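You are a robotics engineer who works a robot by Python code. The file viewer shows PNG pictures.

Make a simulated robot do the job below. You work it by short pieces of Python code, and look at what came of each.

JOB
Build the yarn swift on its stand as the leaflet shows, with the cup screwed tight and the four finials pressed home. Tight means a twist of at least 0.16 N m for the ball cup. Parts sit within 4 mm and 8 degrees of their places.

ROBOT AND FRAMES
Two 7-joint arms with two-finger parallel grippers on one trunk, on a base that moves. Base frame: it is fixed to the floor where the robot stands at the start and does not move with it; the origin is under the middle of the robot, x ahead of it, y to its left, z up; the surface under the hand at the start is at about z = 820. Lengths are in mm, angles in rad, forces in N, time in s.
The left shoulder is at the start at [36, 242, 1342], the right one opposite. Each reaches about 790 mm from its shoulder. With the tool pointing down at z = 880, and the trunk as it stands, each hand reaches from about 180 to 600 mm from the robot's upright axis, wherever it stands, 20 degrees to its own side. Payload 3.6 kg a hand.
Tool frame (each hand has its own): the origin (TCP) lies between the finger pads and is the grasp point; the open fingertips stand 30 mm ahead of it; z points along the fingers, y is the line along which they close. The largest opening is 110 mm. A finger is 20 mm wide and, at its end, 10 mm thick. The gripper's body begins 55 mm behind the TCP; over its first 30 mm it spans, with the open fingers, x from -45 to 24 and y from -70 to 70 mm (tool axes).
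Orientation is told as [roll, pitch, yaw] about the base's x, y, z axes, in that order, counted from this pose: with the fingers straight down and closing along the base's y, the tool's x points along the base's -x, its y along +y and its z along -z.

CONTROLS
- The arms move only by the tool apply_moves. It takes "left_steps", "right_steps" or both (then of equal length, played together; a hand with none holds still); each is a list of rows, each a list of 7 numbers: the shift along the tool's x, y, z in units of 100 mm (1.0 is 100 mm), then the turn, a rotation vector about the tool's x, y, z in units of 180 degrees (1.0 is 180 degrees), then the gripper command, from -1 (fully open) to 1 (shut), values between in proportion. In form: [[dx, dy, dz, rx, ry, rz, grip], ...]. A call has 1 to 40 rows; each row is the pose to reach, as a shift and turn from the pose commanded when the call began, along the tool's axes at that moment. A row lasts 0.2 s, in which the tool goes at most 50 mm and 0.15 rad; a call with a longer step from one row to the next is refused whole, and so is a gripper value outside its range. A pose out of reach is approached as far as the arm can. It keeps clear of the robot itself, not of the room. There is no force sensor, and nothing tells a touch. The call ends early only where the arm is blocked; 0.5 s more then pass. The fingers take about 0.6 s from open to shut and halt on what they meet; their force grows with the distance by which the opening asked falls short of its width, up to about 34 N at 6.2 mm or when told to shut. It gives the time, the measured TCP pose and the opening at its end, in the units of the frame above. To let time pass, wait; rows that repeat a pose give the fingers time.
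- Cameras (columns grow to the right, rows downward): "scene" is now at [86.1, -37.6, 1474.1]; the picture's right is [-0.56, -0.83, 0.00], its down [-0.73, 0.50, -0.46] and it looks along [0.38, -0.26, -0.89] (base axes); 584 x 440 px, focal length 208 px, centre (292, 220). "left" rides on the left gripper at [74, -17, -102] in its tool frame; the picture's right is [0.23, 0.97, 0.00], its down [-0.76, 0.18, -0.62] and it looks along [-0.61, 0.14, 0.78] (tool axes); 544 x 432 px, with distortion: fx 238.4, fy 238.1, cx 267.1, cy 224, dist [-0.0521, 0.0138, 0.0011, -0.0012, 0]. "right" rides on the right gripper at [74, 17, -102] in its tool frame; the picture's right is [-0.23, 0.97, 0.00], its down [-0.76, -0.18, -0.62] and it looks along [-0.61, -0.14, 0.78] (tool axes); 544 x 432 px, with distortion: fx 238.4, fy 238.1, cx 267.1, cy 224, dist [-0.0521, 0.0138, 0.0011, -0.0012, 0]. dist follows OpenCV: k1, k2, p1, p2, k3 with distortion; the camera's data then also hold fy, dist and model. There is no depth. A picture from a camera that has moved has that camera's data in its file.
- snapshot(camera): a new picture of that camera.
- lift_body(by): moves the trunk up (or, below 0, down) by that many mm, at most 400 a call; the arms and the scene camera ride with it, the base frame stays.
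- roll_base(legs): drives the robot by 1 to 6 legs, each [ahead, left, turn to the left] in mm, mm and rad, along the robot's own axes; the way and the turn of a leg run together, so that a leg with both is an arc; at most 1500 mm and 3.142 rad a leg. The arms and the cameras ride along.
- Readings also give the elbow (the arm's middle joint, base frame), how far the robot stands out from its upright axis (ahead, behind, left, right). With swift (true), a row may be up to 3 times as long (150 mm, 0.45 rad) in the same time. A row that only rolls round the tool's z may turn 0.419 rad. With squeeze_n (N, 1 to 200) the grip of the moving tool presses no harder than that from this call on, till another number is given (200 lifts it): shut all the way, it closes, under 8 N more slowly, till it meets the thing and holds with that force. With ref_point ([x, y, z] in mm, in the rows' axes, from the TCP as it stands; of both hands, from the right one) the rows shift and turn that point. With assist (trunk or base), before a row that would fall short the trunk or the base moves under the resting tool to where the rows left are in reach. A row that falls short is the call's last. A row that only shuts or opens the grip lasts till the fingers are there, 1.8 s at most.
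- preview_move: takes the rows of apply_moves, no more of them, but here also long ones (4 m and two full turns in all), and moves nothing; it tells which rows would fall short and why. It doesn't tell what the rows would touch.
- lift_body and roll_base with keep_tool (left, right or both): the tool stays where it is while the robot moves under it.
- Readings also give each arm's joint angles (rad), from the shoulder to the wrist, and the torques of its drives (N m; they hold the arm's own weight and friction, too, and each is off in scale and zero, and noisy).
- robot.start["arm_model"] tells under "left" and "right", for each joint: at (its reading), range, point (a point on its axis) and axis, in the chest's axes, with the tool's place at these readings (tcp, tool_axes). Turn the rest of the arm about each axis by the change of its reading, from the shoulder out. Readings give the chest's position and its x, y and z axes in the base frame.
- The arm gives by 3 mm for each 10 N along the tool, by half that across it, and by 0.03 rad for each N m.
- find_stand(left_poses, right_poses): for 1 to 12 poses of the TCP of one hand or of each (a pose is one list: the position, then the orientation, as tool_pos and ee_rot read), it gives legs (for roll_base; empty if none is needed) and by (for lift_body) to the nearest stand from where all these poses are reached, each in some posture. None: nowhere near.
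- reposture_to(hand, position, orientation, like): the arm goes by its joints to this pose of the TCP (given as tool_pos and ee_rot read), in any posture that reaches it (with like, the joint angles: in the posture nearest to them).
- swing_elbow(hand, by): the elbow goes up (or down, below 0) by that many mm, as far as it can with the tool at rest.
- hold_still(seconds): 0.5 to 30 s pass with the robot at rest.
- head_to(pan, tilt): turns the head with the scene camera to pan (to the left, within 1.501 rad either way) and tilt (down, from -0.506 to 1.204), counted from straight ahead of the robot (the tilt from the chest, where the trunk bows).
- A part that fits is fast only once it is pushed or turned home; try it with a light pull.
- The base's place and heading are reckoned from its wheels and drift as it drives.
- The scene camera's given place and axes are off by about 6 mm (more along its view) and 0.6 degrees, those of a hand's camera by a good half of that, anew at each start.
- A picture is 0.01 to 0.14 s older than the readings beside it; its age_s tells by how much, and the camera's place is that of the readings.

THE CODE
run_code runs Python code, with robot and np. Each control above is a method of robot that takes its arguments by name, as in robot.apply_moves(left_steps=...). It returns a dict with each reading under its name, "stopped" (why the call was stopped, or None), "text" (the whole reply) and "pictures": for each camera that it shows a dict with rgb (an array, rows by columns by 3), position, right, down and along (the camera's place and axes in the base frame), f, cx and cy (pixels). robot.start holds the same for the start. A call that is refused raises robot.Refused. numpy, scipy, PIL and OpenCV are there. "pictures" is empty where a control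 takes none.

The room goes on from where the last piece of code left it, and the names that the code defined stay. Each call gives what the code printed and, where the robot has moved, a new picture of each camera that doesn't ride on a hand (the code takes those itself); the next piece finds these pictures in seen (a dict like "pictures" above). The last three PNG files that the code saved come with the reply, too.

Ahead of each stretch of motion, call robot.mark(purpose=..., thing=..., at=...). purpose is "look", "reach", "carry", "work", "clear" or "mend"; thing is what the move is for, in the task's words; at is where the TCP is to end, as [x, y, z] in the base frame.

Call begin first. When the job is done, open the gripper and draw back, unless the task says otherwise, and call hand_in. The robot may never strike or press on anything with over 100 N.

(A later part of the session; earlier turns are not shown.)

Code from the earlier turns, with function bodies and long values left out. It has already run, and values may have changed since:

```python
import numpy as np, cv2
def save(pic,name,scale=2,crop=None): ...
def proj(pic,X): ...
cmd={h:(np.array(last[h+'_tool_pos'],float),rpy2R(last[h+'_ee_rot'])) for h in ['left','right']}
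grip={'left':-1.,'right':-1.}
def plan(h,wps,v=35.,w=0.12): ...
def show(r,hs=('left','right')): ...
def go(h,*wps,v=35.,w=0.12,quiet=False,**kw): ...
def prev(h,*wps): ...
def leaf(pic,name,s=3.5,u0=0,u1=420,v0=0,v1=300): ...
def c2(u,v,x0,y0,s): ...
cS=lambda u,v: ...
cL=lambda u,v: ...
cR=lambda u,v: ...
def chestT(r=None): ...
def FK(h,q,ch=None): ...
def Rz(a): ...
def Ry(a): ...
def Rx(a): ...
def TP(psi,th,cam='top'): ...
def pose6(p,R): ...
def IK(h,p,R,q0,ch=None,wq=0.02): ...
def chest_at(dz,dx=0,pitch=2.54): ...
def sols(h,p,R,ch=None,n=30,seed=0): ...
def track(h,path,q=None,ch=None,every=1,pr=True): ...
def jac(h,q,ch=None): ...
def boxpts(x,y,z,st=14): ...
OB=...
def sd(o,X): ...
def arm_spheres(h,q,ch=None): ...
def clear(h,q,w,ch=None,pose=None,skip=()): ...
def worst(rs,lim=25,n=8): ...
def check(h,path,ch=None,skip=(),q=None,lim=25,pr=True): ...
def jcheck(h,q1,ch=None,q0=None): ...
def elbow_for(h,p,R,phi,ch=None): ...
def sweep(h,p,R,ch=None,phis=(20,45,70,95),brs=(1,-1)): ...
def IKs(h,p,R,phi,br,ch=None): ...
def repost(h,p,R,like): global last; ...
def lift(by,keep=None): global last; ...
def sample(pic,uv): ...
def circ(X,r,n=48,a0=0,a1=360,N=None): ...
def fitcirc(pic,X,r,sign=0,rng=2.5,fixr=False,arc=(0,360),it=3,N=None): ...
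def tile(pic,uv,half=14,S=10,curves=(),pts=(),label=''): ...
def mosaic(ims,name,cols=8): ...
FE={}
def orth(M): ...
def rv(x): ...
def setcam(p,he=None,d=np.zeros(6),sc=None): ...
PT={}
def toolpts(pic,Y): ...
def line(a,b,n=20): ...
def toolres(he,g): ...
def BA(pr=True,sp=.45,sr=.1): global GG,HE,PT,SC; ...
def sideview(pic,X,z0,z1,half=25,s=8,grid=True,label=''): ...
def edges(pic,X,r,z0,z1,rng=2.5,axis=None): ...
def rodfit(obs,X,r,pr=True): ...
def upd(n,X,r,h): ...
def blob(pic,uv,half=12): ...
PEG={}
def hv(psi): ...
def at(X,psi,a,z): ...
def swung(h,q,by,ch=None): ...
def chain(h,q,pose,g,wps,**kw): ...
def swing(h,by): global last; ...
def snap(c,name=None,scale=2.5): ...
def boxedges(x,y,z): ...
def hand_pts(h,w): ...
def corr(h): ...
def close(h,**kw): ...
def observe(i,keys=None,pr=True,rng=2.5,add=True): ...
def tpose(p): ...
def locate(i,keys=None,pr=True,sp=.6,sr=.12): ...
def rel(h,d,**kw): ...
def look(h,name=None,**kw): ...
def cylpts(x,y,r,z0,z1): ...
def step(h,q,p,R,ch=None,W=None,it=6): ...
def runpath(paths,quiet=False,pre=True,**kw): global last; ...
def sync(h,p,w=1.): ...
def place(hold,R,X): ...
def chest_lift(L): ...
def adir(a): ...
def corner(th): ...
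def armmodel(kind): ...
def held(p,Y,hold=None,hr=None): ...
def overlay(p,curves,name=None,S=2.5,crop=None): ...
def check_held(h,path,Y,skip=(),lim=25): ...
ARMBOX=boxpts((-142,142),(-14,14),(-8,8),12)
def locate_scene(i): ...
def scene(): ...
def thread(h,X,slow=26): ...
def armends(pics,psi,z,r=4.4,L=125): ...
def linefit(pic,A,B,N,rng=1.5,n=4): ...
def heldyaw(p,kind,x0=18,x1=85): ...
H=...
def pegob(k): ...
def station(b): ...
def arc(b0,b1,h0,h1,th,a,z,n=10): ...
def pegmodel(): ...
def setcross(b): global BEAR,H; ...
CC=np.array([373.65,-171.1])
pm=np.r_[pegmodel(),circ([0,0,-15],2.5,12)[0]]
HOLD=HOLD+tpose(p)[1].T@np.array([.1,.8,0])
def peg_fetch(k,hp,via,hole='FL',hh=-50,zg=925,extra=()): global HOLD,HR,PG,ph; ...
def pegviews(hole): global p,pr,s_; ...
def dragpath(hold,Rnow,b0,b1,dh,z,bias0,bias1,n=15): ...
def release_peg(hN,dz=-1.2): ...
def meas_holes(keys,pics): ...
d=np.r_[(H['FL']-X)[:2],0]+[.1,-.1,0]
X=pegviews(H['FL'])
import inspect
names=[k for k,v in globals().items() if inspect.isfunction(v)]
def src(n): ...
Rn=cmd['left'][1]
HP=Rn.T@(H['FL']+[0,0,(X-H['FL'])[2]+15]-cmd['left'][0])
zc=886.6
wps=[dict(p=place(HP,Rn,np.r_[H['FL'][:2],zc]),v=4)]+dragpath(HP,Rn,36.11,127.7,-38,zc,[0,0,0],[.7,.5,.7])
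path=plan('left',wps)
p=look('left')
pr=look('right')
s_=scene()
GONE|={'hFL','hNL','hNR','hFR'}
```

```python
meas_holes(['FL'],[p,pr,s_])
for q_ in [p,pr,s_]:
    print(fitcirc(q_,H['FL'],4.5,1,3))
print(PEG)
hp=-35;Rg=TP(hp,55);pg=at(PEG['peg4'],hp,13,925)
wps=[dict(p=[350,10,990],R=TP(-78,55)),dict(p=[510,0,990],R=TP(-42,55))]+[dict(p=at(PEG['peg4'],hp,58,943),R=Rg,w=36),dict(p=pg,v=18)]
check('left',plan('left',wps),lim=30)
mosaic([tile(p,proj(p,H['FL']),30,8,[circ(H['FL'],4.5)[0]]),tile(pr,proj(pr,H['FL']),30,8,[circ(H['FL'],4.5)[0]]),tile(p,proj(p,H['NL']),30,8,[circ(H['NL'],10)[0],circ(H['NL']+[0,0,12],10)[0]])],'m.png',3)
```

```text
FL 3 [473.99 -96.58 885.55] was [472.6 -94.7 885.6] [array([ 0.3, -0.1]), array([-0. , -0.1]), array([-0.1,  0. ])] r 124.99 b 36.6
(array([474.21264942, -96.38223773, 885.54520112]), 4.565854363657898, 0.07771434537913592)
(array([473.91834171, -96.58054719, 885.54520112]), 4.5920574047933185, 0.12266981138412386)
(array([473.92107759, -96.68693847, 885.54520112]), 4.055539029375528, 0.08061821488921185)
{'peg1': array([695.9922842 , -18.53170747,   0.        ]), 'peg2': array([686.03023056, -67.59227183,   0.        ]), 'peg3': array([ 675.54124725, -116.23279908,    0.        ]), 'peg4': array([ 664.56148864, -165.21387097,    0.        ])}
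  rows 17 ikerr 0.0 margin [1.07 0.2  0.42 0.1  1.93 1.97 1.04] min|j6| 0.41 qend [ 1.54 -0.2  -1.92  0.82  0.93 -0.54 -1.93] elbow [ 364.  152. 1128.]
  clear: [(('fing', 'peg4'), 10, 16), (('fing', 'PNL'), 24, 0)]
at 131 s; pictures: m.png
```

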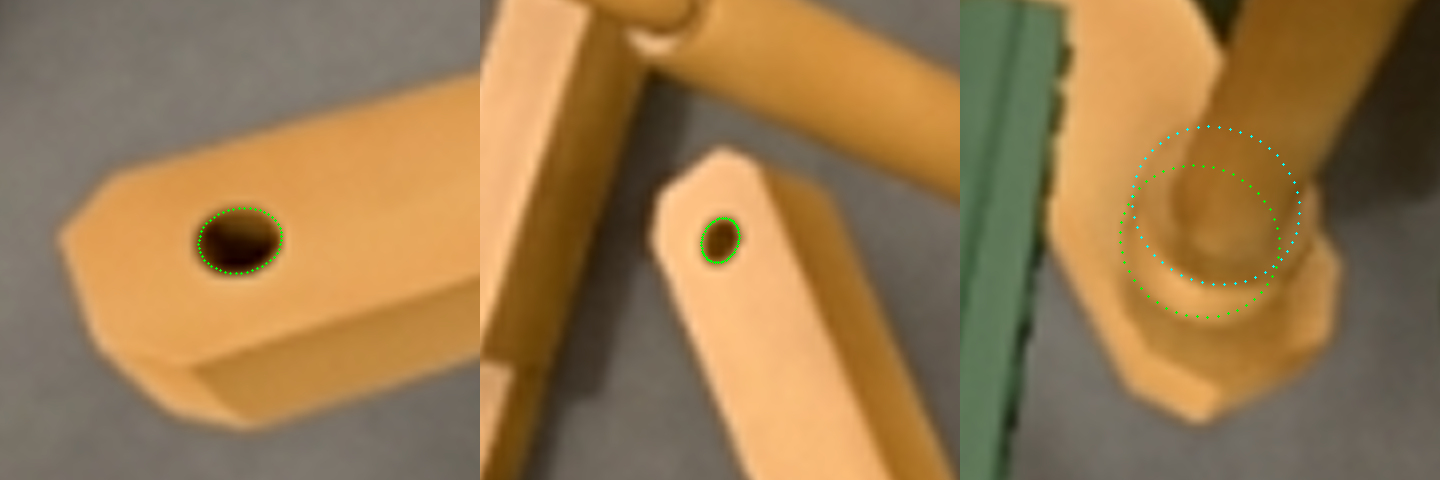

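```python
for n in ['edges','rodfit','pegmodel','held','fitcirc','tile','locate','check','check_held','chain','sideview','tpose','circ','line']: src(n)
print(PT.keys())
```

```text
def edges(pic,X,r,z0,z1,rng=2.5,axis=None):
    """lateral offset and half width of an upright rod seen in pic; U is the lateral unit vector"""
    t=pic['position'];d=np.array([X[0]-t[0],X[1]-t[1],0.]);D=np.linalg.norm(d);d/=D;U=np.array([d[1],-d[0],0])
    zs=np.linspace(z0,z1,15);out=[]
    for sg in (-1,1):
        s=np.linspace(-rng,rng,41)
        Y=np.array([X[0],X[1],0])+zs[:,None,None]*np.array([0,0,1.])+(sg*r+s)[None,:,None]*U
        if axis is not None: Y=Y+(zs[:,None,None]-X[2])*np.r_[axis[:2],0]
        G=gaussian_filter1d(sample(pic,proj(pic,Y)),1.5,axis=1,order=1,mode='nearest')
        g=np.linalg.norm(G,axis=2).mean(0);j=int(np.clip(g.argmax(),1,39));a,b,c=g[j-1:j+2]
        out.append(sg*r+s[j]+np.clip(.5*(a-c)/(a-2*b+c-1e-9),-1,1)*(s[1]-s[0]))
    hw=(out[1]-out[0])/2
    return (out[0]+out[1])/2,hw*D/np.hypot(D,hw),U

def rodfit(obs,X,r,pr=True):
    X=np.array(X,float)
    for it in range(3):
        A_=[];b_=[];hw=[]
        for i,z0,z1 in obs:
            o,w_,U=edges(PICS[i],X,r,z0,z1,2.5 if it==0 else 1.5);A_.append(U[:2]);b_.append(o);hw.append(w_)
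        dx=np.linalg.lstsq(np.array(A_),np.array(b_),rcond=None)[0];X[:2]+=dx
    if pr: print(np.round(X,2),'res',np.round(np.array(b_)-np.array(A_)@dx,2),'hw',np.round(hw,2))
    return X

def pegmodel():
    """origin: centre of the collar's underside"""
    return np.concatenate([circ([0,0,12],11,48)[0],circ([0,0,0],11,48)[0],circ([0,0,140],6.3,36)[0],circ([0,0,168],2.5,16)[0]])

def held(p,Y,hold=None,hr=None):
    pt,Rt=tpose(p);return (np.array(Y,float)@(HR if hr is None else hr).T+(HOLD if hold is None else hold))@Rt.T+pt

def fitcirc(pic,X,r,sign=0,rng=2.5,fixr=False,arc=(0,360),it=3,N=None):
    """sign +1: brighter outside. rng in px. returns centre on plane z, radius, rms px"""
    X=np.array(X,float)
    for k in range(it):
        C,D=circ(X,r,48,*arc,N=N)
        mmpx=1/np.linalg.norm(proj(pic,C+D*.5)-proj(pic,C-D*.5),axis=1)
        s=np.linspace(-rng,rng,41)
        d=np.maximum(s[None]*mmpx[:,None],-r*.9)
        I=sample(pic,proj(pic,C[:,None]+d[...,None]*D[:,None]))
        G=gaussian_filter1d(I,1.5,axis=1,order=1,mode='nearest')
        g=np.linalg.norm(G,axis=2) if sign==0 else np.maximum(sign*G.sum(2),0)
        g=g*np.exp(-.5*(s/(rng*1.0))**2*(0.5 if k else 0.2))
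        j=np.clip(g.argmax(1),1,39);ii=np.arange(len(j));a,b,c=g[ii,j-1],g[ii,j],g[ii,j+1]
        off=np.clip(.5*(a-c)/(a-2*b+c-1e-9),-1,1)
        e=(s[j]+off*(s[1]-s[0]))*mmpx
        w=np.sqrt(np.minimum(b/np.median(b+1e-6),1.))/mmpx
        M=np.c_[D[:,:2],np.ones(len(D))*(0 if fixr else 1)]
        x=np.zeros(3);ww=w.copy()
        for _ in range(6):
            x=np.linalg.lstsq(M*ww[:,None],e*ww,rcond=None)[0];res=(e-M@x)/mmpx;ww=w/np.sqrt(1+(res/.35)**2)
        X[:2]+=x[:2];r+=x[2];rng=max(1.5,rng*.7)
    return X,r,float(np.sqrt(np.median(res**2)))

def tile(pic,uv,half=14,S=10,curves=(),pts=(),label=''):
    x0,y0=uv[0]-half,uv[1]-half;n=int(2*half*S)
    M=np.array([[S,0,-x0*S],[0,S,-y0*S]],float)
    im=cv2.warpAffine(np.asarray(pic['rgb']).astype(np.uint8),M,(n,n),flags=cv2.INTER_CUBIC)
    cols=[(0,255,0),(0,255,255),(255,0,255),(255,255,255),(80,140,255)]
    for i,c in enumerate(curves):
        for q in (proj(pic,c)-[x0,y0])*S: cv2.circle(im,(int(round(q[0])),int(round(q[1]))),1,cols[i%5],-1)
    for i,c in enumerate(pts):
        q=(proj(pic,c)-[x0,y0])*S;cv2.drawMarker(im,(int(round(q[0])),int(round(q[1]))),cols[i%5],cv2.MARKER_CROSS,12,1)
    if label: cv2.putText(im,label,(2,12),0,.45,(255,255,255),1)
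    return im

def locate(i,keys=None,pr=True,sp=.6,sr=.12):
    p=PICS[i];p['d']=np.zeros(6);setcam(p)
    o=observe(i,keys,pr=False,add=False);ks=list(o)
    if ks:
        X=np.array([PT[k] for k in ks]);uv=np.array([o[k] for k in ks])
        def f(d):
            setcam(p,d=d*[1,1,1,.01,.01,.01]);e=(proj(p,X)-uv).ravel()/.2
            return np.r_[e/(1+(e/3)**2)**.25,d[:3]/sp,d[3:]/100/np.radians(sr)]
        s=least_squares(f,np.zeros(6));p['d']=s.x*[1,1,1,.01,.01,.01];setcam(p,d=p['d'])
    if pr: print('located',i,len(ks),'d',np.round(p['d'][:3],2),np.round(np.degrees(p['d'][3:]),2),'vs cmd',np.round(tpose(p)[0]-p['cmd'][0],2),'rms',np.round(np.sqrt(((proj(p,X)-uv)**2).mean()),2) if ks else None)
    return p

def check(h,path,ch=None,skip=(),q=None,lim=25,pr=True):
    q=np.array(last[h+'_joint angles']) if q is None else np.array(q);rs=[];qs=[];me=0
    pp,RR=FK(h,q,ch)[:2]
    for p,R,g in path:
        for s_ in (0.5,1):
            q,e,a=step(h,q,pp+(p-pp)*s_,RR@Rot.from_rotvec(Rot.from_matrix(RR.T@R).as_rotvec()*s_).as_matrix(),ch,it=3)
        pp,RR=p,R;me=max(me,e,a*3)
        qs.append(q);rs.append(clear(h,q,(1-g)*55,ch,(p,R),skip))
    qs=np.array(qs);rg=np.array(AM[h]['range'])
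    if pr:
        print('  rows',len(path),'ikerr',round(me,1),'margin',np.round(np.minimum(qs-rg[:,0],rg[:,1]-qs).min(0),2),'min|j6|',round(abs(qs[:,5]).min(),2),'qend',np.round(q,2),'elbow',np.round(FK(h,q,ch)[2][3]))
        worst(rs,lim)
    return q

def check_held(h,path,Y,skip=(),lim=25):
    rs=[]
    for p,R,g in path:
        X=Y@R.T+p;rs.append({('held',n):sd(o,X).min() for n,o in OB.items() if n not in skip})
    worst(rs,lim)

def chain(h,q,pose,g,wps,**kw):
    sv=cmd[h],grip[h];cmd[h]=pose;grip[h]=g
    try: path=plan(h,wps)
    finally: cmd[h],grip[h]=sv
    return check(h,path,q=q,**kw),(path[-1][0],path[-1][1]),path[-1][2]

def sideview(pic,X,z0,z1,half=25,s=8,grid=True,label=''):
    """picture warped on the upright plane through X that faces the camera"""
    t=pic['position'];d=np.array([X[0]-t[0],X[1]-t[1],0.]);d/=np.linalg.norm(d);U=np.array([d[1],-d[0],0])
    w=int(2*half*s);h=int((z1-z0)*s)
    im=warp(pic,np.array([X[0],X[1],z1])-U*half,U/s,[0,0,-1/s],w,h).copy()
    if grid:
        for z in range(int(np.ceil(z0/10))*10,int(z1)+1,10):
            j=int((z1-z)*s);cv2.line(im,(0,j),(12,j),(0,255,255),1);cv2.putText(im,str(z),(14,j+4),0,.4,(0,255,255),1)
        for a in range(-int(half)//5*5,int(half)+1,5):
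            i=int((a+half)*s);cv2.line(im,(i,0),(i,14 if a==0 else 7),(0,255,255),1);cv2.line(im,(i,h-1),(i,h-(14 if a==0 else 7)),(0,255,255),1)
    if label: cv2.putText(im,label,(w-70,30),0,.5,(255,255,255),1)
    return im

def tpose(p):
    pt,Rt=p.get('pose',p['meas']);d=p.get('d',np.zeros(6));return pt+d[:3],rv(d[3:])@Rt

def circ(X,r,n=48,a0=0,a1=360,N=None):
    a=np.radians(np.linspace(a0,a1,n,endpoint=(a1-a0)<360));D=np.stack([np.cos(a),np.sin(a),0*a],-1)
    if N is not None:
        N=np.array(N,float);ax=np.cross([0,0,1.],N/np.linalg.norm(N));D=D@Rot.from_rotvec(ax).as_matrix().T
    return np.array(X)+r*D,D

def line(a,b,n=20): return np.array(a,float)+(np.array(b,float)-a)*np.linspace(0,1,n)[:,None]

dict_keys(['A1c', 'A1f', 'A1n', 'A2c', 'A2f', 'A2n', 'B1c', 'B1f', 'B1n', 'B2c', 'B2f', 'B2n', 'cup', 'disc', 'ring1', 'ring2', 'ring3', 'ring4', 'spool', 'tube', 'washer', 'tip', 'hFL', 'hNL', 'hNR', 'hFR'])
at 131 s; pictures: none, as the robot has not moved
```

```python
def pegfit(X0,pics,pr_=True,zs=((905,925),(930,950),(955,975),(980,1000),(1003,1020)),rng=3.5):
    """axis of a standing peg: point at z=885.6 and slope"""
    X=np.r_[X0[:2],885.6];ax=np.zeros(2)
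    for it in range(4):
        A_=[];b_=[];hw=[]
        for q_ in pics:
            for z0,z1 in zs:
                uv=proj(q_,np.r_[X[:2],(z0+z1)/2])
                if not(8<uv[0]<q_['rgb'].shape[1]-8 and 8<uv[1]<q_['rgb'].shape[0]-8): continue
                o,w_,U=edges(q_,X,7.05,z0,z1,rng if it==0 else 2.,axis=ax)
                D=np.linalg.norm(q_['position']-np.r_[X[:2],(z0+z1)/2]);wt=(150/D)*(1 if abs(w_-7.05)<.6 else .05)
                A_.append(np.r_[U[:2],U[:2]*((z0+z1)/2-885.6)]*wt);b_.append(o*wt);hw.append(w_)
        A_=np.array(A_);b_=np.array(b_);Rg=np.array([[0,0,8,0],[0,0,0,8.]]);bg=-Rg[:,2:]@ax
        d=np.linalg.lstsq(np.r_[A_,Rg],np.r_[b_,bg],rcond=None)[0];X[:2]+=d[:2];ax+=d[2:]
    if pr_: print('peg',np.round(X,2),'lean deg',np.round(np.degrees(ax),2),'r',round(np.linalg.norm(X[:2]-CC),2),'b',np.round(np.degrees(np.arctan2(*(X[:2]-CC)[::-1])),2),'hw',np.round(hw,1))
    return X,ax
def pegcurves(X,ax):
    Y=pm.copy();Y[:,:2]+=Y[:,2:3]*ax;return Y+X
ts=[]
for k,b in (('NL',127.7),('NR',216.6),('FR',307.7)):
    X_,ax=pegfit(np.r_[CC[:2],0]+hv(b)*125,[p,s_]+([pr] if k=='FR' else []))
    c=pegcurves(X_,ax);ts+=[tile(p,proj(p,X_+[0,0,6]),30,6,[c]),tile(s_,proj(s_,X_+[0,0,70]),45,4,[c])]
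ts+=[tile(p,proj(p,H['NL']+[0,0,150]),60,3,[pegcurves(*pegfit(H['NL'],[p,s_],False))]),tile(pr,proj(pr,H['FR']+[0,0,6]),30,6,[pegcurves(X_,ax)])]
mosaic(ts,'m.png',4)
```

```text
peg [295.83 -71.97 885.6 ] lean deg [-0.11 -0.32] r 126.03 b 128.13 hw [6.9 7.1 7.  7.  6.9 7.3 7.  7.3 7.4 7.3]
peg [ 273.02 -244.11  885.6 ] lean deg [ 0.01 -0.47] r 124.32 b -144.04 hw [7.1 7.2 7.  6.5 7.3 7.3 6.5 7.4]
peg [ 450.46 -269.39  885.6 ] lean deg [ 0.32 -0.13] r 124.74 b -51.99 hw [6.2 6.3 6.1 6.1 6.  6.9 6.2 7.  7.  6.5]
at 131 s; pictures: m.png
```

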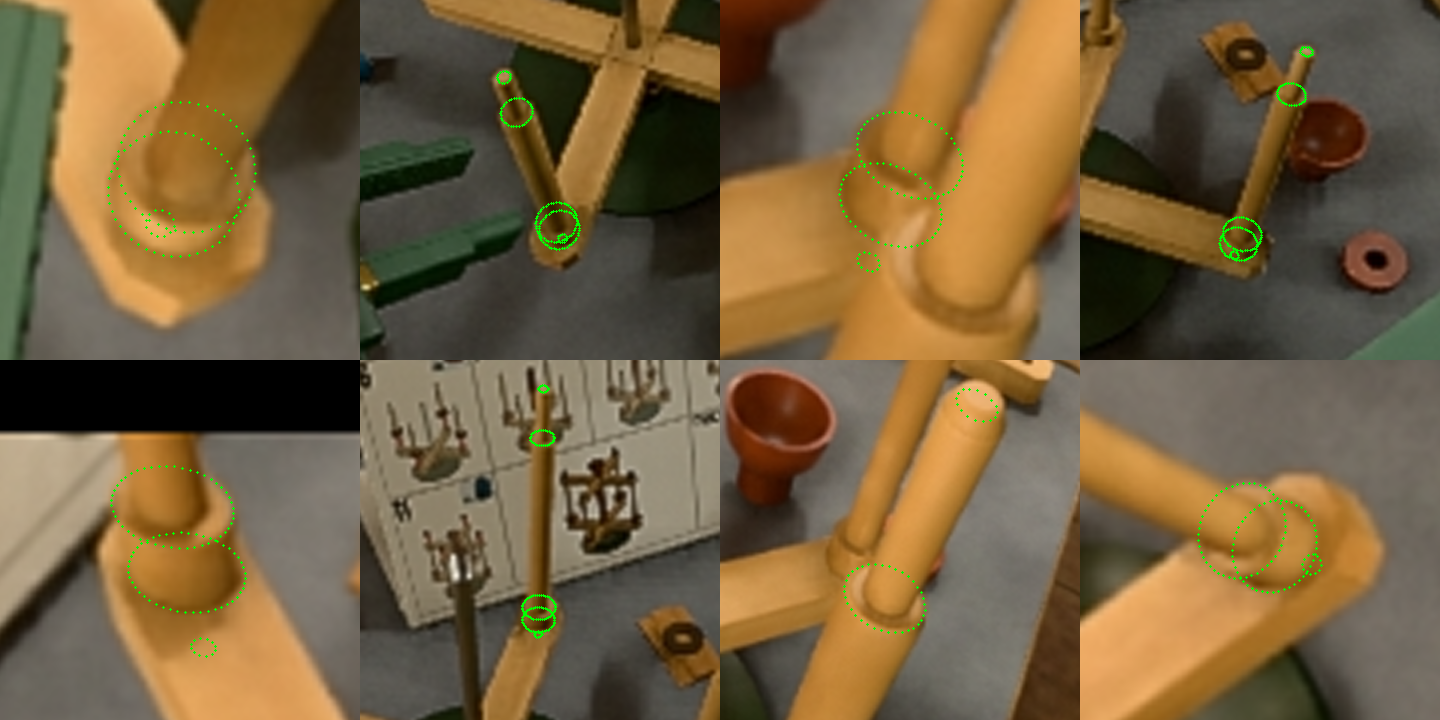

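```python
peg_fetch('peg4',-35,[dict(p=[350,10,990],R=TP(-78,55)),dict(p=[510,0,990],R=TP(-42,55))]); X=pegviews(H['FL'])
```

```text
rows 17 ikerr 0.0 margin [1.07 0.2  0.42 0.1  1.93 1.97 1.04] min|j6| 0.41 qend [ 1.54 -0.2  -1.92  0.82  0.93 -0.54 -1.93] elbow [ 364.  152. 1128.]
  clear: [(('fing', 'peg4'), 10, 16), (('fing', 'PNL'), 24, 0)]
left pos [ 653.7 -156.6  925.6] rpy [  0.4  54.8 145.2] w 35.6 err [-0.2  1.2  0.6] [-0.06  0.32 -0.14] q [ 1.58 -0.21 -2.    0.83  0.96 -0.5  -1.88] elb [366.9, 147.1, 1139.5]
t 134.8 stopped None chest [50.9, -0.1, 1194.1]
pic 104
located 104 2 d [ 0.71 -0.51 -0.23] [ 0.   -0.09  0.13] vs cmd [0.5  0.65 0.37] rms 0.04
peg lateral [[0.4  6.82]
 [0.67 6.99]]
left pos [ 654.2 -156.8  924.9] rpy [ -0.5  54.8 144.6] w 12.3 err [ 0.3  1.  -0.1] [0.37 0.01 0.04] q [ 1.58 -0.22 -2.    0.83  0.95 -0.51 -1.88] elb [364.4, 150.9, 1141.1]
t 135.6 stopped None chest [50.9, -0.2, 1194.0]
pic 105
located 105 1 d [-0.07 -0.91 -0.28] [-0.08  0.02 -0.06] vs cmd [ 0.22  0.04 -0.38] rms 0.06
  rows 13 ikerr 0.0 margin [1.25 0.19 0.6  0.51 1.89 1.88 1.07] min|j6| 0.53 qend [ 1.66  0.32 -1.83  2.    0.73 -0.98 -1.58] elbow [ 374.  314. 1168.]
  clear: []
  clear: [(('held', 'rack'), -8, 0), (('held', 'LB'), 4, 12), (('held', 'table'), 12, 0)]
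left pos [465.1 -86.1 990.9] rpy [ -0.2  54.8 129.7] w 12.3 err [-0.4  0.4  1.1] [ 0.16 -0.   -0.16] q [ 1.74  0.3  -1.91  2.01  0.69 -0.94 -1.48] elb [376.5, 307.4, 1192.2]
t 138.4 stopped None chest [51.0, 0.0, 1194.0]
pic 106
located 106 6 d [-0.08  0.27 -0.44] [-0.01 -0.    0.09] vs cmd [-0.51  0.65  0.66] rms 0.06
pic 107
located 107 7 d [-0.97 -1.34  0.37] [-0.05  0.    0.04] vs cmd [ 0.83 -0.64 -0.73] rms 0.14
pic 108
scene 108 12 [-0.5 -0.3  0.4]
tip-hole [-0.52  0.89  4.63]
at 138 s; pictures: scene, m.png
```

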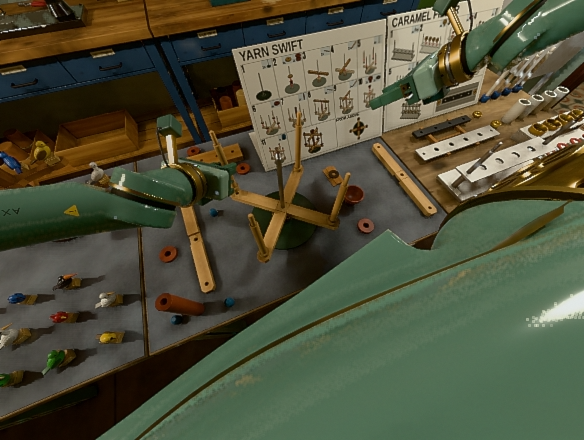

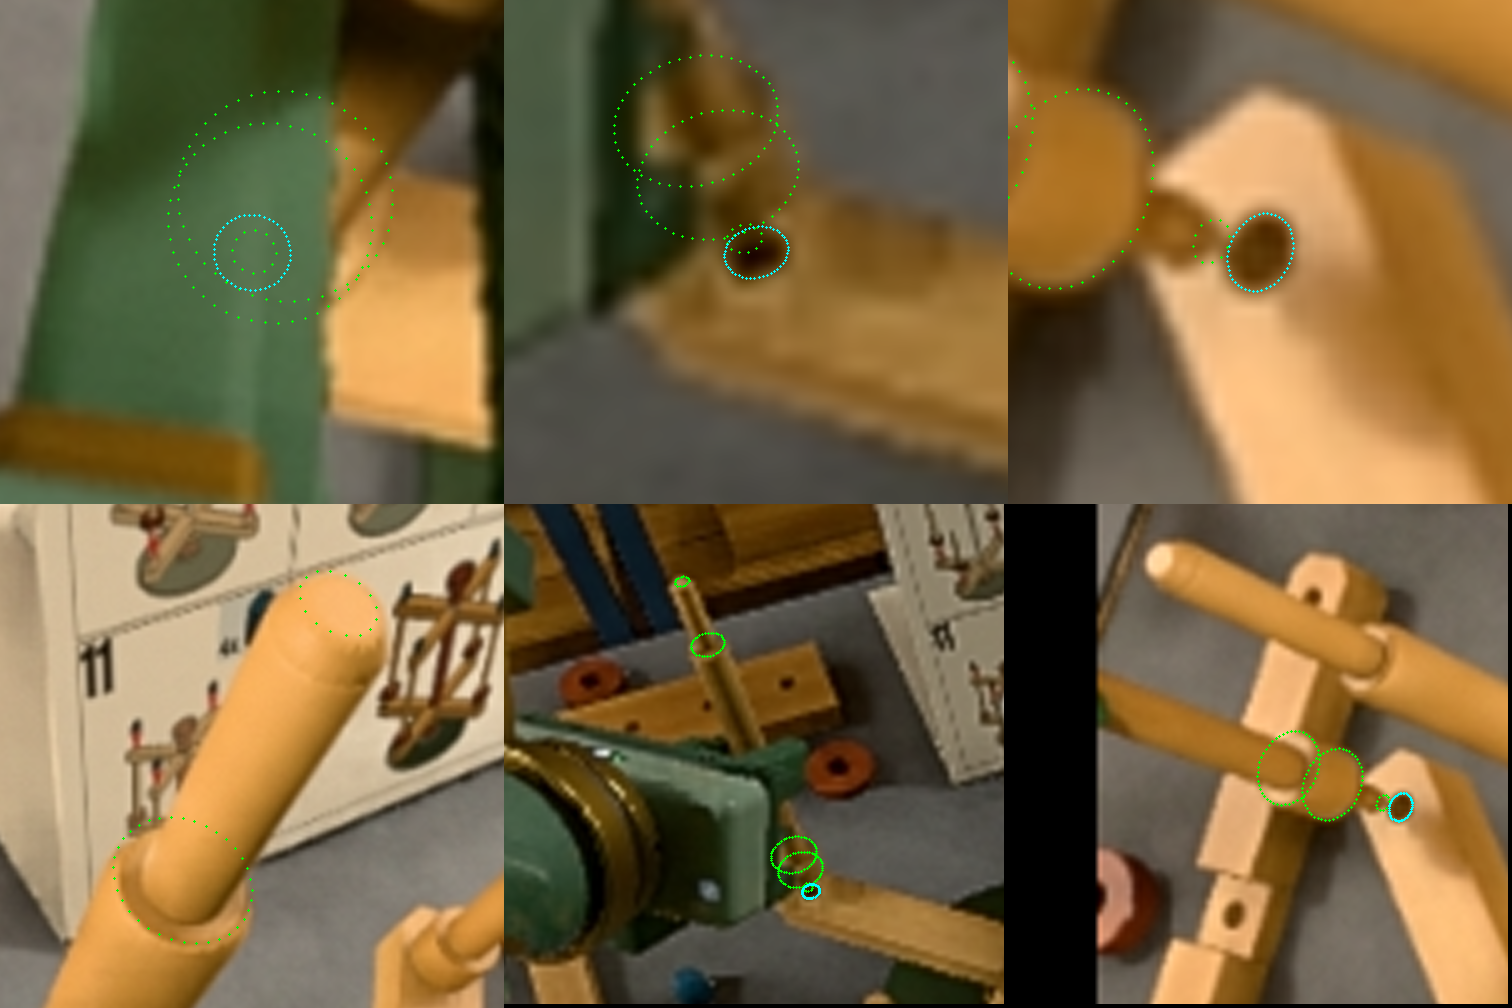

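```python
d=np.r_[(H['FL']-X)[:2],0]
go('left',rel('left',d+[0,0,-2]),rel('left',d+[0,0,-11],v=4));X=pegviews(H['FL'])
```

```text
left pos [465.3 -87.  977.7] rpy [ -0.1  54.8 129.7] w 12.3 err [-0.8  0.4 -1.1] [ 0.09 -0.01 -0.15] q [ 1.71  0.3  -1.92  1.99  0.66 -0.94 -1.48] elb [376.3, 306.1, 1180.1]
t 139.5 stopped None chest [50.9, 0.0, 1194.0]
pic 109
located 109 6 d [0.6  0.55 0.86] [-0.02 -0.02  0.08] vs cmd [-0.15  0.92 -0.24] rms 0.08
pic 110
located 110 6 d [-0.89 -1.41  0.39] [-0.06 -0.01  0.03] vs cmd [ 0.81 -0.61 -0.61] rms 0.14
pic 111
scene 111 11 [-0.4 -0.   0.3]
tip-hole [ 0.41  0.14 -7.24]
at 140 s; pictures: scene, m.png
```

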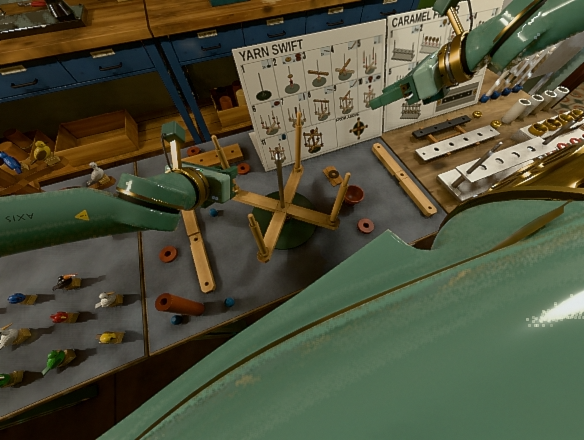

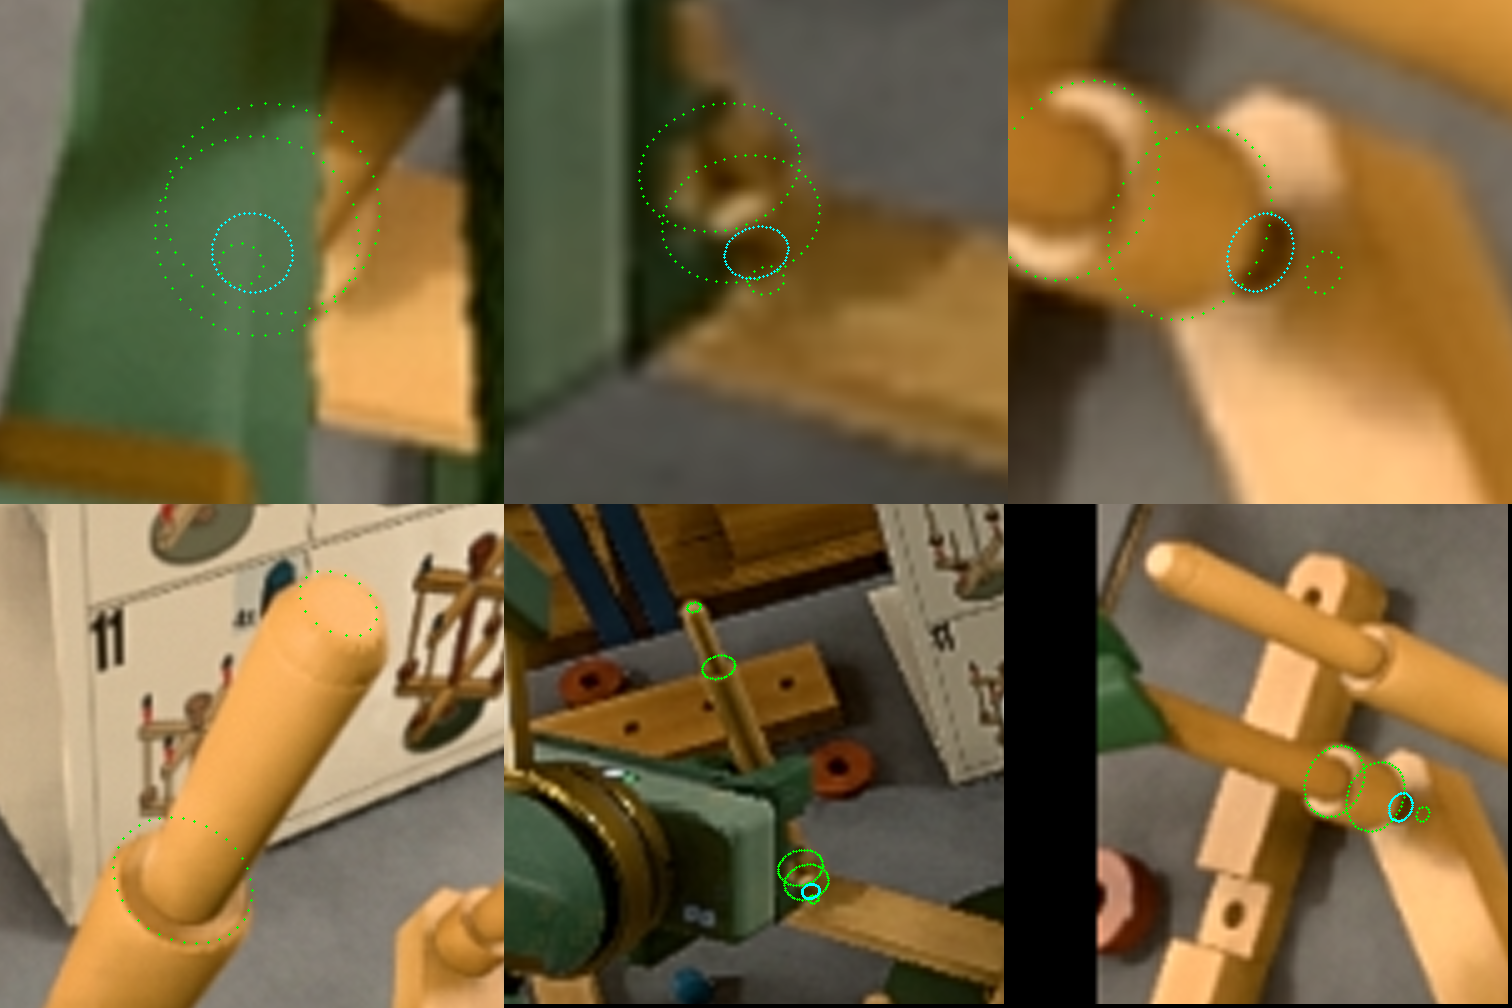

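```python
go('left',rel('left',[-.2,0,-6.8],v=4),quiet=True)
GONE|={'hFL'}
release_peg(-50,-1.2)
p=look('left');pr=look('right');s_=scene()
pegob('FL')
X_,ax=pegfit(H['FL'],[p,s_,pr]);c=pegcurves(X_,ax)
mosaic([tile(p,proj(p,X_+[0,0,6]),30,7,[c]),tile(pr,proj(pr,X_+[0,0,6]),30,7,[c]),tile(p,proj(p,X_+[0,0,150]),60,3.5,[c]),tile(s_,proj(s_,X_+[0,0,70]),52,4,[c])],'m.png',4)
save(p,'l.png',2)
```

```text
left pos [442.7 -59.3 983.2] rpy [ -0.1  54.8 129.8] w 33.5 err [-0.   0.5  0.4] [ 0.09 -0.01 -0.03] q [ 1.71  0.39 -1.92  2.14  0.64 -1.   -1.44] elb [368.9, 334.9, 1185.7]
t 142.6 stopped None chest [50.9, 0.0, 1194.0]
pic 112
located 112 7 d [-0.76  0.98 -0.07] [ 0.02  0.04 -0.  ] vs cmd [-0.77  1.47  0.33] rms 0.12
pic 113
located 113 6 d [-1.04 -1.33  0.41] [-0.04 -0.04  0.06] vs cmd [ 0.66 -0.63 -0.59] rms 0.17
pic 114
scene 114 11 [-0.5 -0.1  0.4]
peg [473.58 -95.42 885.6 ] lean deg [ 0.12 -0.62] r 125.35 b 37.14 hw [6.7 6.8 6.8 6.7 6.8 6.6 6.  7.4 7.4 7.3 7.  7.1]
at 143 s; pictures: scene, m.png, l.png
```

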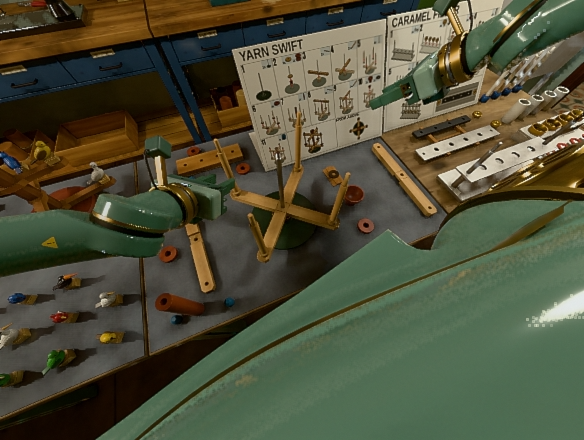

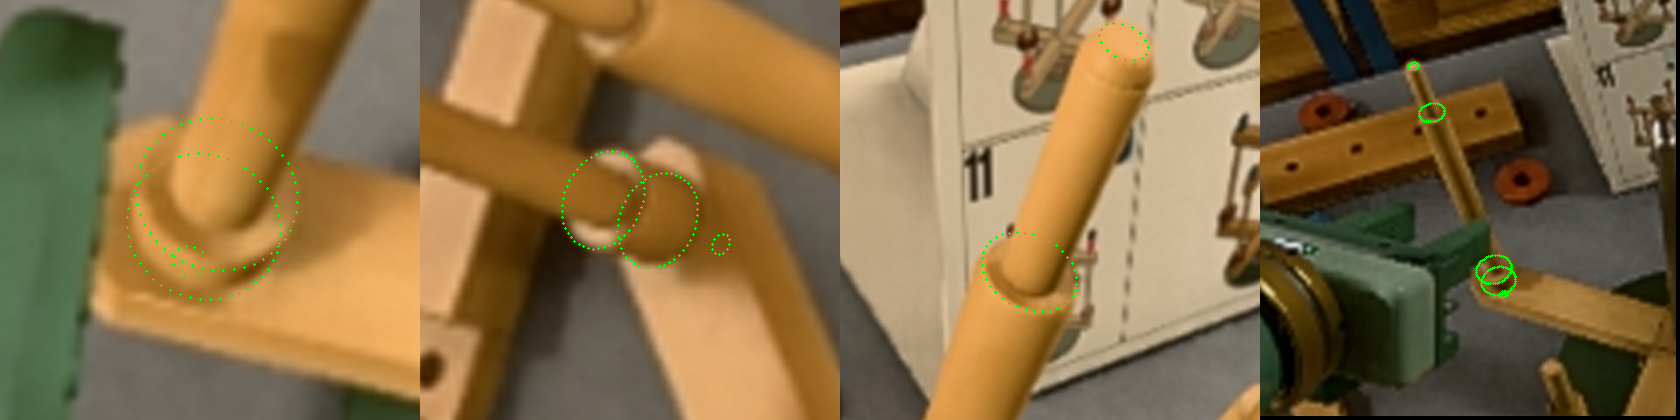

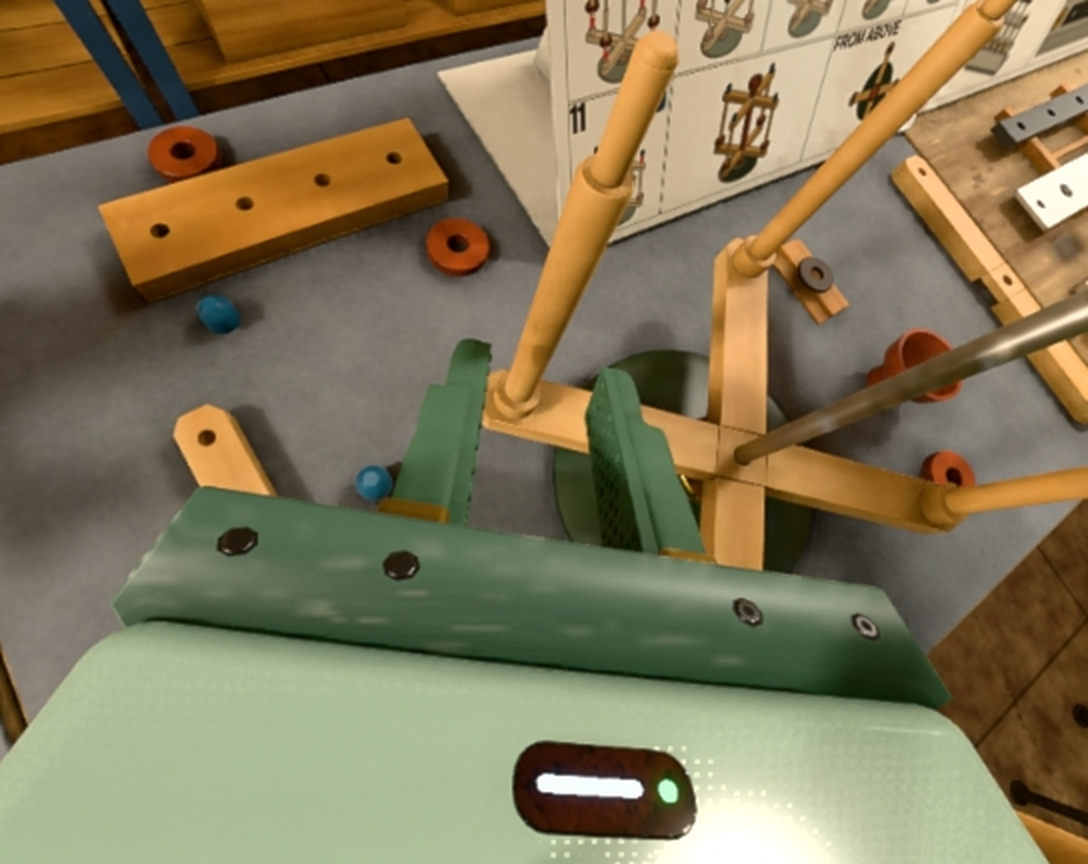

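```python
print({k:np.round(PT[k],1) for k in PT if k.startswith('ring')},{k:FE[k] for k in FE})
print({k:OB[k] for k in ['rack','leaflet','tube','ring1','fin1','fin2','A1','birds','birds2','birds3','birdtree','table']})
src('clear');src('hand_pts');src('arm_spheres');src('observe');print(ARMBOX)
for k in ['ring1','ring4','ring3']:
    for q_ in (p,pr,s_):
        uv=proj(q_,PT[k])
        if 20<uv[0]<524 and 20<uv[1]<400: print(k,[np.round(x,2) for x in fitcirc(q_,PT[k],7.5,1)],[np.round(x,2) for x in fitcirc(q_,PT[k],21,0)])
mosaic([tile(p,proj(p,PT['ring1']),25,10,[circ(PT['ring1'],7.5)[0],circ(PT['ring1'],21)[0],circ(PT['ring1']-[0,0,9],21)[0]]),tile(p,proj(p,PT['ring4']),25,10,[circ(PT['ring4'],7.5)[0],circ(PT['ring4'],21)[0],circ(PT['ring4']-[0,0,9],21)[0]])],'m.png',2)
```

```text
]
 [ -35.5           4.66666667   -8.        ]
 [ -35.5           4.66666667    8.        ]
 [ -35.5          14.           -8.        ]
 [ -35.5          14.            0.        ]
 [ -35.5          14.            8.        ]
 [ -23.66666667  -14.           -8.        ]
 [ -23.66666667  -14.            0.        ]
 [ -23.66666667  -14.            8.        ]
 [ -23.66666667   -4.66666667   -8.        ]
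 [ -23.66666667   -4.66666667    8.        ]
 [ -23.66666667    4.66666667   -8.        ]
 [ -23.66666667    4.66666667    8.        ]
 [ -23.66666667   14.           -8.        ]
 [ -23.66666667   14.            0.        ]
 [ -23.66666667   14.            8.        ]
 [ -11.83333333  -14.           -8.        ]
 [ -11.83333333  -14.            0.        ]
 [ -11.83333333  -14.            8.        ]
 [ -11.83333333   -4.66666667   -8.        ]
 [ -11.83333333   -4.66666667    8.        ]
 [ -11.83333333    4.66666667   -8.        ]
 [ -11.83333333    4.66666667    8.        ]
 [ -11.83333333   14.           -8.        ]
 [ -11.83333333   14.            0.        ]
 [ -11.83333333   14.            8.        ]
 [   0.          -14.           -8.        ]
 [   0.          -14.            0.        ]
 [   0.          -14.            8.        ]
 [   0.           -4.66666667   -8.        ]
 [   0.           -4.66666667    8.        ]
 [   0.            4.66666667   -8.        ]
 [   0.            4.66666667    8.        ]
 [   0.           14.           -8.        ]
 [   0.           14.            0.        ]
 [   0.           14.            8.        ]
 [  11.83333333  -14.           -8.        ]
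 [  11.83333333  -14.            0.        ]
 [  11.83333333  -14.            8.        ]
 [  11.83333333   -4.66666667   -8.        ]
 [  11.83333333   -4.66666667    8.        ]
 [  11.83333333    4.66666667   -8.        ]
 [  11.83333333    4.66666667    8.        ]
 [  11.83333333   14.           -8.        ]
 [  11.83333333   14.            0.        ]
 [  11.83333333   14.            8.        ]
 [  23.66666667  -14.           -8.        ]
 [  23.66666667  -14.            0.        ]
 [  23.66666667  -14.            8.        ]
 [  23.66666667   -4.66666667   -8.        ]
 [  23.66666667   -4.66666667    8.        ]
 [  23.66666667    4.66666667   -8.        ]
 [  23.66666667    4.66666667    8.        ]
 [  23.66666667   14.           -8.        ]
 [  23.66666667   14.            0.        ]
 [  23.66666667   14.            8.        ]
 [  35.5         -14.           -8.        ]
 [  35.5         -14.            0.        ]
 [  35.5         -14.            8.        ]
 [  35.5          -4.66666667   -8.        ]
 [  35.5          -4.66666667    8.        ]
 [  35.5           4.66666667   -8.        ]
 [  35.5           4.66666667    8.        ]
 [  35.5          14.           -8.        ]
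 [  35.5          14.            0.        ]
 [  35.5          14.            8.        ]
 [  47.33333333  -14.           -8.        ]
 [  47.33333333  -14.            0.        ]
 [  47.33333333  -14.            8.        ]
 [  47.33333333   -4.66666667   -8.        ]
 [  47.33333333   -4.66666667    8.        ]
 [  47.33333333    4.66666667   -8.        ]
 [  47.33333333    4.66666667    8.        ]
 [  47.33333333   14.           -8.        ]
 [  47.33333333   14.            0.        ]
 [  47.33333333   14.            8.        ]
 [  59.16666667  -14.           -8.        ]
 [  59.16666667  -14.            0.        ]
 [  59.16666667  -14.            8.        ]
 [  59.16666667   -4.66666667   -8.        ]
 [  59.16666667   -4.66666667    8.        ]
 [  59.16666667    4.66666667   -8.        ]
 [  59.16666667    4.66666667    8.        ]
 [  59.16666667   14.           -8.        ]
 [  59.16666667   14.            0.        ]
 [  59.16666667   14.            8.        ]
 [  71.          -14.           -8.        ]
 [  71.          -14.            0.        ]
 [  71.          -14.            8.        ]
 [  71.           -4.66666667   -8.        ]
 [  71.           -4.66666667    8.        ]
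 [  71.            4.66666667   -8.        ]
 [  71.            4.66666667    8.        ]
 [  71.           14.           -8.        ]
 [  71.           14.            0.        ]
 [  71.           14.            8.        ]
 [  82.83333333  -14.           -8.        ]
 [  82.83333333  -14.            0.        ]
 [  82.83333333  -14.            8.        ]
 [  82.83333333   -4.66666667   -8.        ]
 [  82.83333333   -4.66666667    8.        ]
 [  82.83333333    4.66666667   -8.        ]
 [  82.83333333    4.66666667    8.        ]
 [  82.83333333   14.           -8.        ]
 [  82.83333333   14.            0.        ]
 [  82.83333333   14.            8.        ]
 [  94.66666667  -14.           -8.        ]
 [  94.66666667  -14.            0.        ]
 [  94.66666667  -14.            8.        ]
 [  94.66666667   -4.66666667   -8.        ]
 [  94.66666667   -4.66666667    8.        ]
 [  94.66666667    4.66666667   -8.        ]
 [  94.66666667    4.66666667    8.        ]
 [  94.66666667   14.           -8.        ]
 [  94.66666667   14.            0.        ]
 [  94.66666667   14.            8.        ]
 [ 106.5         -14.           -8.        ]
 [ 106.5         -14.            0.        ]
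 [ 106.5         -14.            8.        ]
 [ 106.5          -4.66666667   -8.        ]
 [ 106.5          -4.66666667    8.        ]
 [ 106.5           4.66666667   -8.        ]
 [ 106.5           4.66666667    8.        ]
 [ 106.5          14.           -8.        ]
 [ 106.5          14.            0.        ]
 [ 106.5          14.            8.        ]
 [ 118.33333333  -14.           -8.        ]
 [ 118.33333333  -14.            0.        ]
 [ 118.33333333  -14.            8.        ]
 [ 118.33333333   -4.66666667   -8.        ]
 [ 118.33333333   -4.66666667    8.        ]
 [ 118.33333333    4.66666667   -8.        ]
 [ 118.33333333    4.66666667    8.        ]
 [ 118.33333333   14.           -8.        ]
 [ 118.33333333   14.            0.        ]
 [ 118.33333333   14.            8.        ]
 [ 130.16666667  -14.           -8.        ]
 [ 130.16666667  -14.            0.        ]
 [ 130.16666667  -14.            8.        ]
 [ 130.16666667   -4.66666667   -8.        ]
 [ 130.16666667   -4.66666667    8.        ]
 [ 130.16666667    4.66666667   -8.        ]
 [ 130.16666667    4.66666667    8.        ]
 [ 130.16666667   14.           -8.        ]
 [ 130.16666667   14.            0.        ]
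 [ 130.16666667   14.            8.        ]
 [ 142.          -14.           -8.        ]
 [ 142.          -14.            0.        ]
 [ 142.          -14.            8.        ]
 [ 142.           -4.66666667   -8.        ]
 [ 142.           -4.66666667    0.        ]
 [ 142.           -4.66666667    8.        ]
 [ 142.            4.66666667   -8.        ]
 [ 142.            4.66666667    0.        ]
 [ 142.            4.66666667    8.        ]
 [ 142.           14.           -8.        ]
 [ 142.           14.            0.        ]
 [ 142.           14.            8.        ]]
ring1 [array([ 593.81, -162.03,  828.33]), 7.31, 0.14] [array([ 593.69, -162.1 ,  828.33]), 20.81, 0.16]
ring1 [array([ 593.68, -161.88,  828.33]), 7.57, 0.17] [array([ 593.77, -161.93,  828.33]), 20.48, 0.17]
ring1 [array([ 593.98, -161.41,  828.33]), 6.74, 0.14] [array([ 594.01, -162.09,  828.33]), 20.82, 0.11]
ring4 [array([753.55, -62.03, 828.33]), 7.33, 0.15] [array([753.44, -61.81, 828.33]), 20.62, 0.27]
ring4 [array([753.1 , -61.78, 828.33]), 7.48, 0.13] [array([753.25, -62.63, 828.33]), 21.09, 0.27]
ring4 [array([753.49, -61.52, 828.33]), 6.6, 0.12] [array([752.44, -61.91, 828.33]), 21.23, 0.29]
ring3 [array([ 231.42, -338.49,  828.41]), 7.38, 0.23] [array([ 231.81, -338.38,  828.41]), 20.13, 0.25]
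ring3 [array([ 230.33, -340.45,  828.41]), 4.92, 0.43] [array([ 232.45, -338.16,  828.41]), 22.16, 0.49]
ring3 [array([ 231.1 , -338.22,  828.41]), 7.55, 0.06] [array([ 230.77, -338.09,  828.41]), 20.34, 0.1]
at 143 s; pictures: m.png
```

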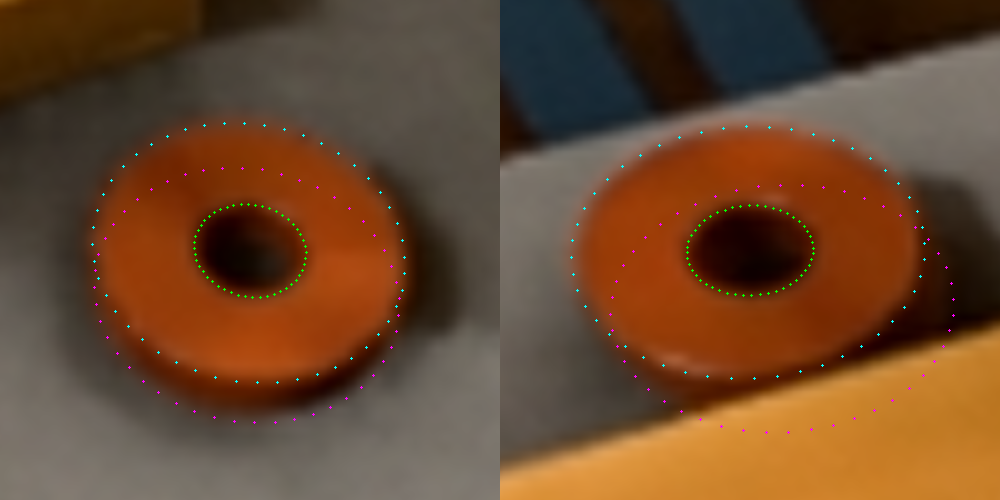

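```python
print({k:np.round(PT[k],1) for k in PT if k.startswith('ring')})
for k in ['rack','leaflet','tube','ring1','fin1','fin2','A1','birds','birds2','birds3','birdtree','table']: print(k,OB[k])
src('clear');src('hand_pts');src('arm_spheres');src('observe')
def ringpose(X,hd,th,gap=1.3):
    a,dn=corner(th);return at(X,hd,a,819.8+gap+dn),TP(hd,th)
for hd in (-65,-72,-80):
  for th in (48,):
    pg,Rg=ringpose(PT['ring1'],hd,th)
    wps=[dict(p=[500,-10,965],R=TP(-58,53)),dict(p=pg-hv(hd)*40+[0,0,45],R=Rg,w=58),dict(p=pg+[0,0,8],v=20),dict(p=pg,v=6)]
    print(hd,th,np.round(pg,1));check('left',plan('left',wps),lim=30)
```

```text
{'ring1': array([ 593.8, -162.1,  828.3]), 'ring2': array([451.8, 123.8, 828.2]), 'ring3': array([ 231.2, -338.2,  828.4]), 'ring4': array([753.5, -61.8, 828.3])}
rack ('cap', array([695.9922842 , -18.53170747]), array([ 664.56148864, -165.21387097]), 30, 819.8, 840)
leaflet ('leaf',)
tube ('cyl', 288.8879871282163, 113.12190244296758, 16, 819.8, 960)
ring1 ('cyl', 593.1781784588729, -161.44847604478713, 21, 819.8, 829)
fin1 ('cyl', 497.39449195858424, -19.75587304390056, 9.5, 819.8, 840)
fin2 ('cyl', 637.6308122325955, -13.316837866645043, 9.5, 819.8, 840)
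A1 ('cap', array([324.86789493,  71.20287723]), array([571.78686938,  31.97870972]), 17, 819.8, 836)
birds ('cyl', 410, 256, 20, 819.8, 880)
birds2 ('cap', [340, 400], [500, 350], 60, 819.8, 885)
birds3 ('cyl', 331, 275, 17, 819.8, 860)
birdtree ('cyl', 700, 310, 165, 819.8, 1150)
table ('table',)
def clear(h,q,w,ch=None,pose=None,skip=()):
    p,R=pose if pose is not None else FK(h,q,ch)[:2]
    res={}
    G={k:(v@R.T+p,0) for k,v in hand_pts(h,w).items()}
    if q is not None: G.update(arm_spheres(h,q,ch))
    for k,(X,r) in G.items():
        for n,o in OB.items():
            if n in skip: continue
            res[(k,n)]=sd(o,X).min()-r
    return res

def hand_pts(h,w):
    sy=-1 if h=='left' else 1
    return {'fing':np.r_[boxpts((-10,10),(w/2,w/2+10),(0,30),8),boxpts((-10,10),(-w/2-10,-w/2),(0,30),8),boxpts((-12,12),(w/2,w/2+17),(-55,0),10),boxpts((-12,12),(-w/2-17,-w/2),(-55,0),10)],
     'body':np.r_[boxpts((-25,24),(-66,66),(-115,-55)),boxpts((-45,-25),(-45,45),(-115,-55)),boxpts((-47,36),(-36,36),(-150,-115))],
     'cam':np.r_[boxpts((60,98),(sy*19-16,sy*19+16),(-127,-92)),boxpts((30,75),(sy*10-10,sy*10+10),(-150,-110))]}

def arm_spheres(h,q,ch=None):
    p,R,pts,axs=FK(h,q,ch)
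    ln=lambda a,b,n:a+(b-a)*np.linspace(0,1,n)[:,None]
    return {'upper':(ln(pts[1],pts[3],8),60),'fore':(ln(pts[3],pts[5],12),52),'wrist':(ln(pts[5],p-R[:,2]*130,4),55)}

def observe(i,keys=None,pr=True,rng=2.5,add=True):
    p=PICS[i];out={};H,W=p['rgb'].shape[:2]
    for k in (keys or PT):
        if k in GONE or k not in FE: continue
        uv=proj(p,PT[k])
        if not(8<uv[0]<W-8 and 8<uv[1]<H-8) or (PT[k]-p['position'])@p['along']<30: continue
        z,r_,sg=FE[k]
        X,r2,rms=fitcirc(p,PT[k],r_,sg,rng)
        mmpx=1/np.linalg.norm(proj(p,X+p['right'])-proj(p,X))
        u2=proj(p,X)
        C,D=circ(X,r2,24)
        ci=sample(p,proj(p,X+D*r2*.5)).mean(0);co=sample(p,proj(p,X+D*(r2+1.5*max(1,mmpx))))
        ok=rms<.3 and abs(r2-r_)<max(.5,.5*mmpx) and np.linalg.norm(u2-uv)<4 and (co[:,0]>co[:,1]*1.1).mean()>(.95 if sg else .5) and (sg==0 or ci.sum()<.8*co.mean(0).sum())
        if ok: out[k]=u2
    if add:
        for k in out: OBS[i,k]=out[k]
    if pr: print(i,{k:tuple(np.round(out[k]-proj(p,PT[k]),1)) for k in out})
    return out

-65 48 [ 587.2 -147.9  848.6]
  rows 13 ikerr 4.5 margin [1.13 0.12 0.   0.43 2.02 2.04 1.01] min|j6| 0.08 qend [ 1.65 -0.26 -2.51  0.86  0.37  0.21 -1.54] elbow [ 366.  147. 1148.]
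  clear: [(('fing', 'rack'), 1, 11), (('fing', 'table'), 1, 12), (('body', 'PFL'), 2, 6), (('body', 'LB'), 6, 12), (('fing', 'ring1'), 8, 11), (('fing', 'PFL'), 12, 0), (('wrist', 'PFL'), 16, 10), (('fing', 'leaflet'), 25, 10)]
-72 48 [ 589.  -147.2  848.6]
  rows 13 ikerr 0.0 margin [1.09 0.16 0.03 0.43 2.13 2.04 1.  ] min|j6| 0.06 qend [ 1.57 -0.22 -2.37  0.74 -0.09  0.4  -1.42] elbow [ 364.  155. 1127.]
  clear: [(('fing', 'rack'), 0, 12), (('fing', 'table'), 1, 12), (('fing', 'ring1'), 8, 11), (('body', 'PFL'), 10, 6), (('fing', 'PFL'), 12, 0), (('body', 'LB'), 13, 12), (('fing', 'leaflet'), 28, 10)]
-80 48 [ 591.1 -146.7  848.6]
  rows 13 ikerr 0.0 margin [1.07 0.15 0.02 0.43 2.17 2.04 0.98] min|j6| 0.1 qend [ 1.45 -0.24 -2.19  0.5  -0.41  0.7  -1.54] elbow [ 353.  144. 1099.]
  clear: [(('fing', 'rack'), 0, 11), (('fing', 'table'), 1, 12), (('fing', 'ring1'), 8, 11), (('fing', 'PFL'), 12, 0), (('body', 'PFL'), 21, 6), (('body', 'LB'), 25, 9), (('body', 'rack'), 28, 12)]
at 143 s; pictures: none, as the robot has not moved
```

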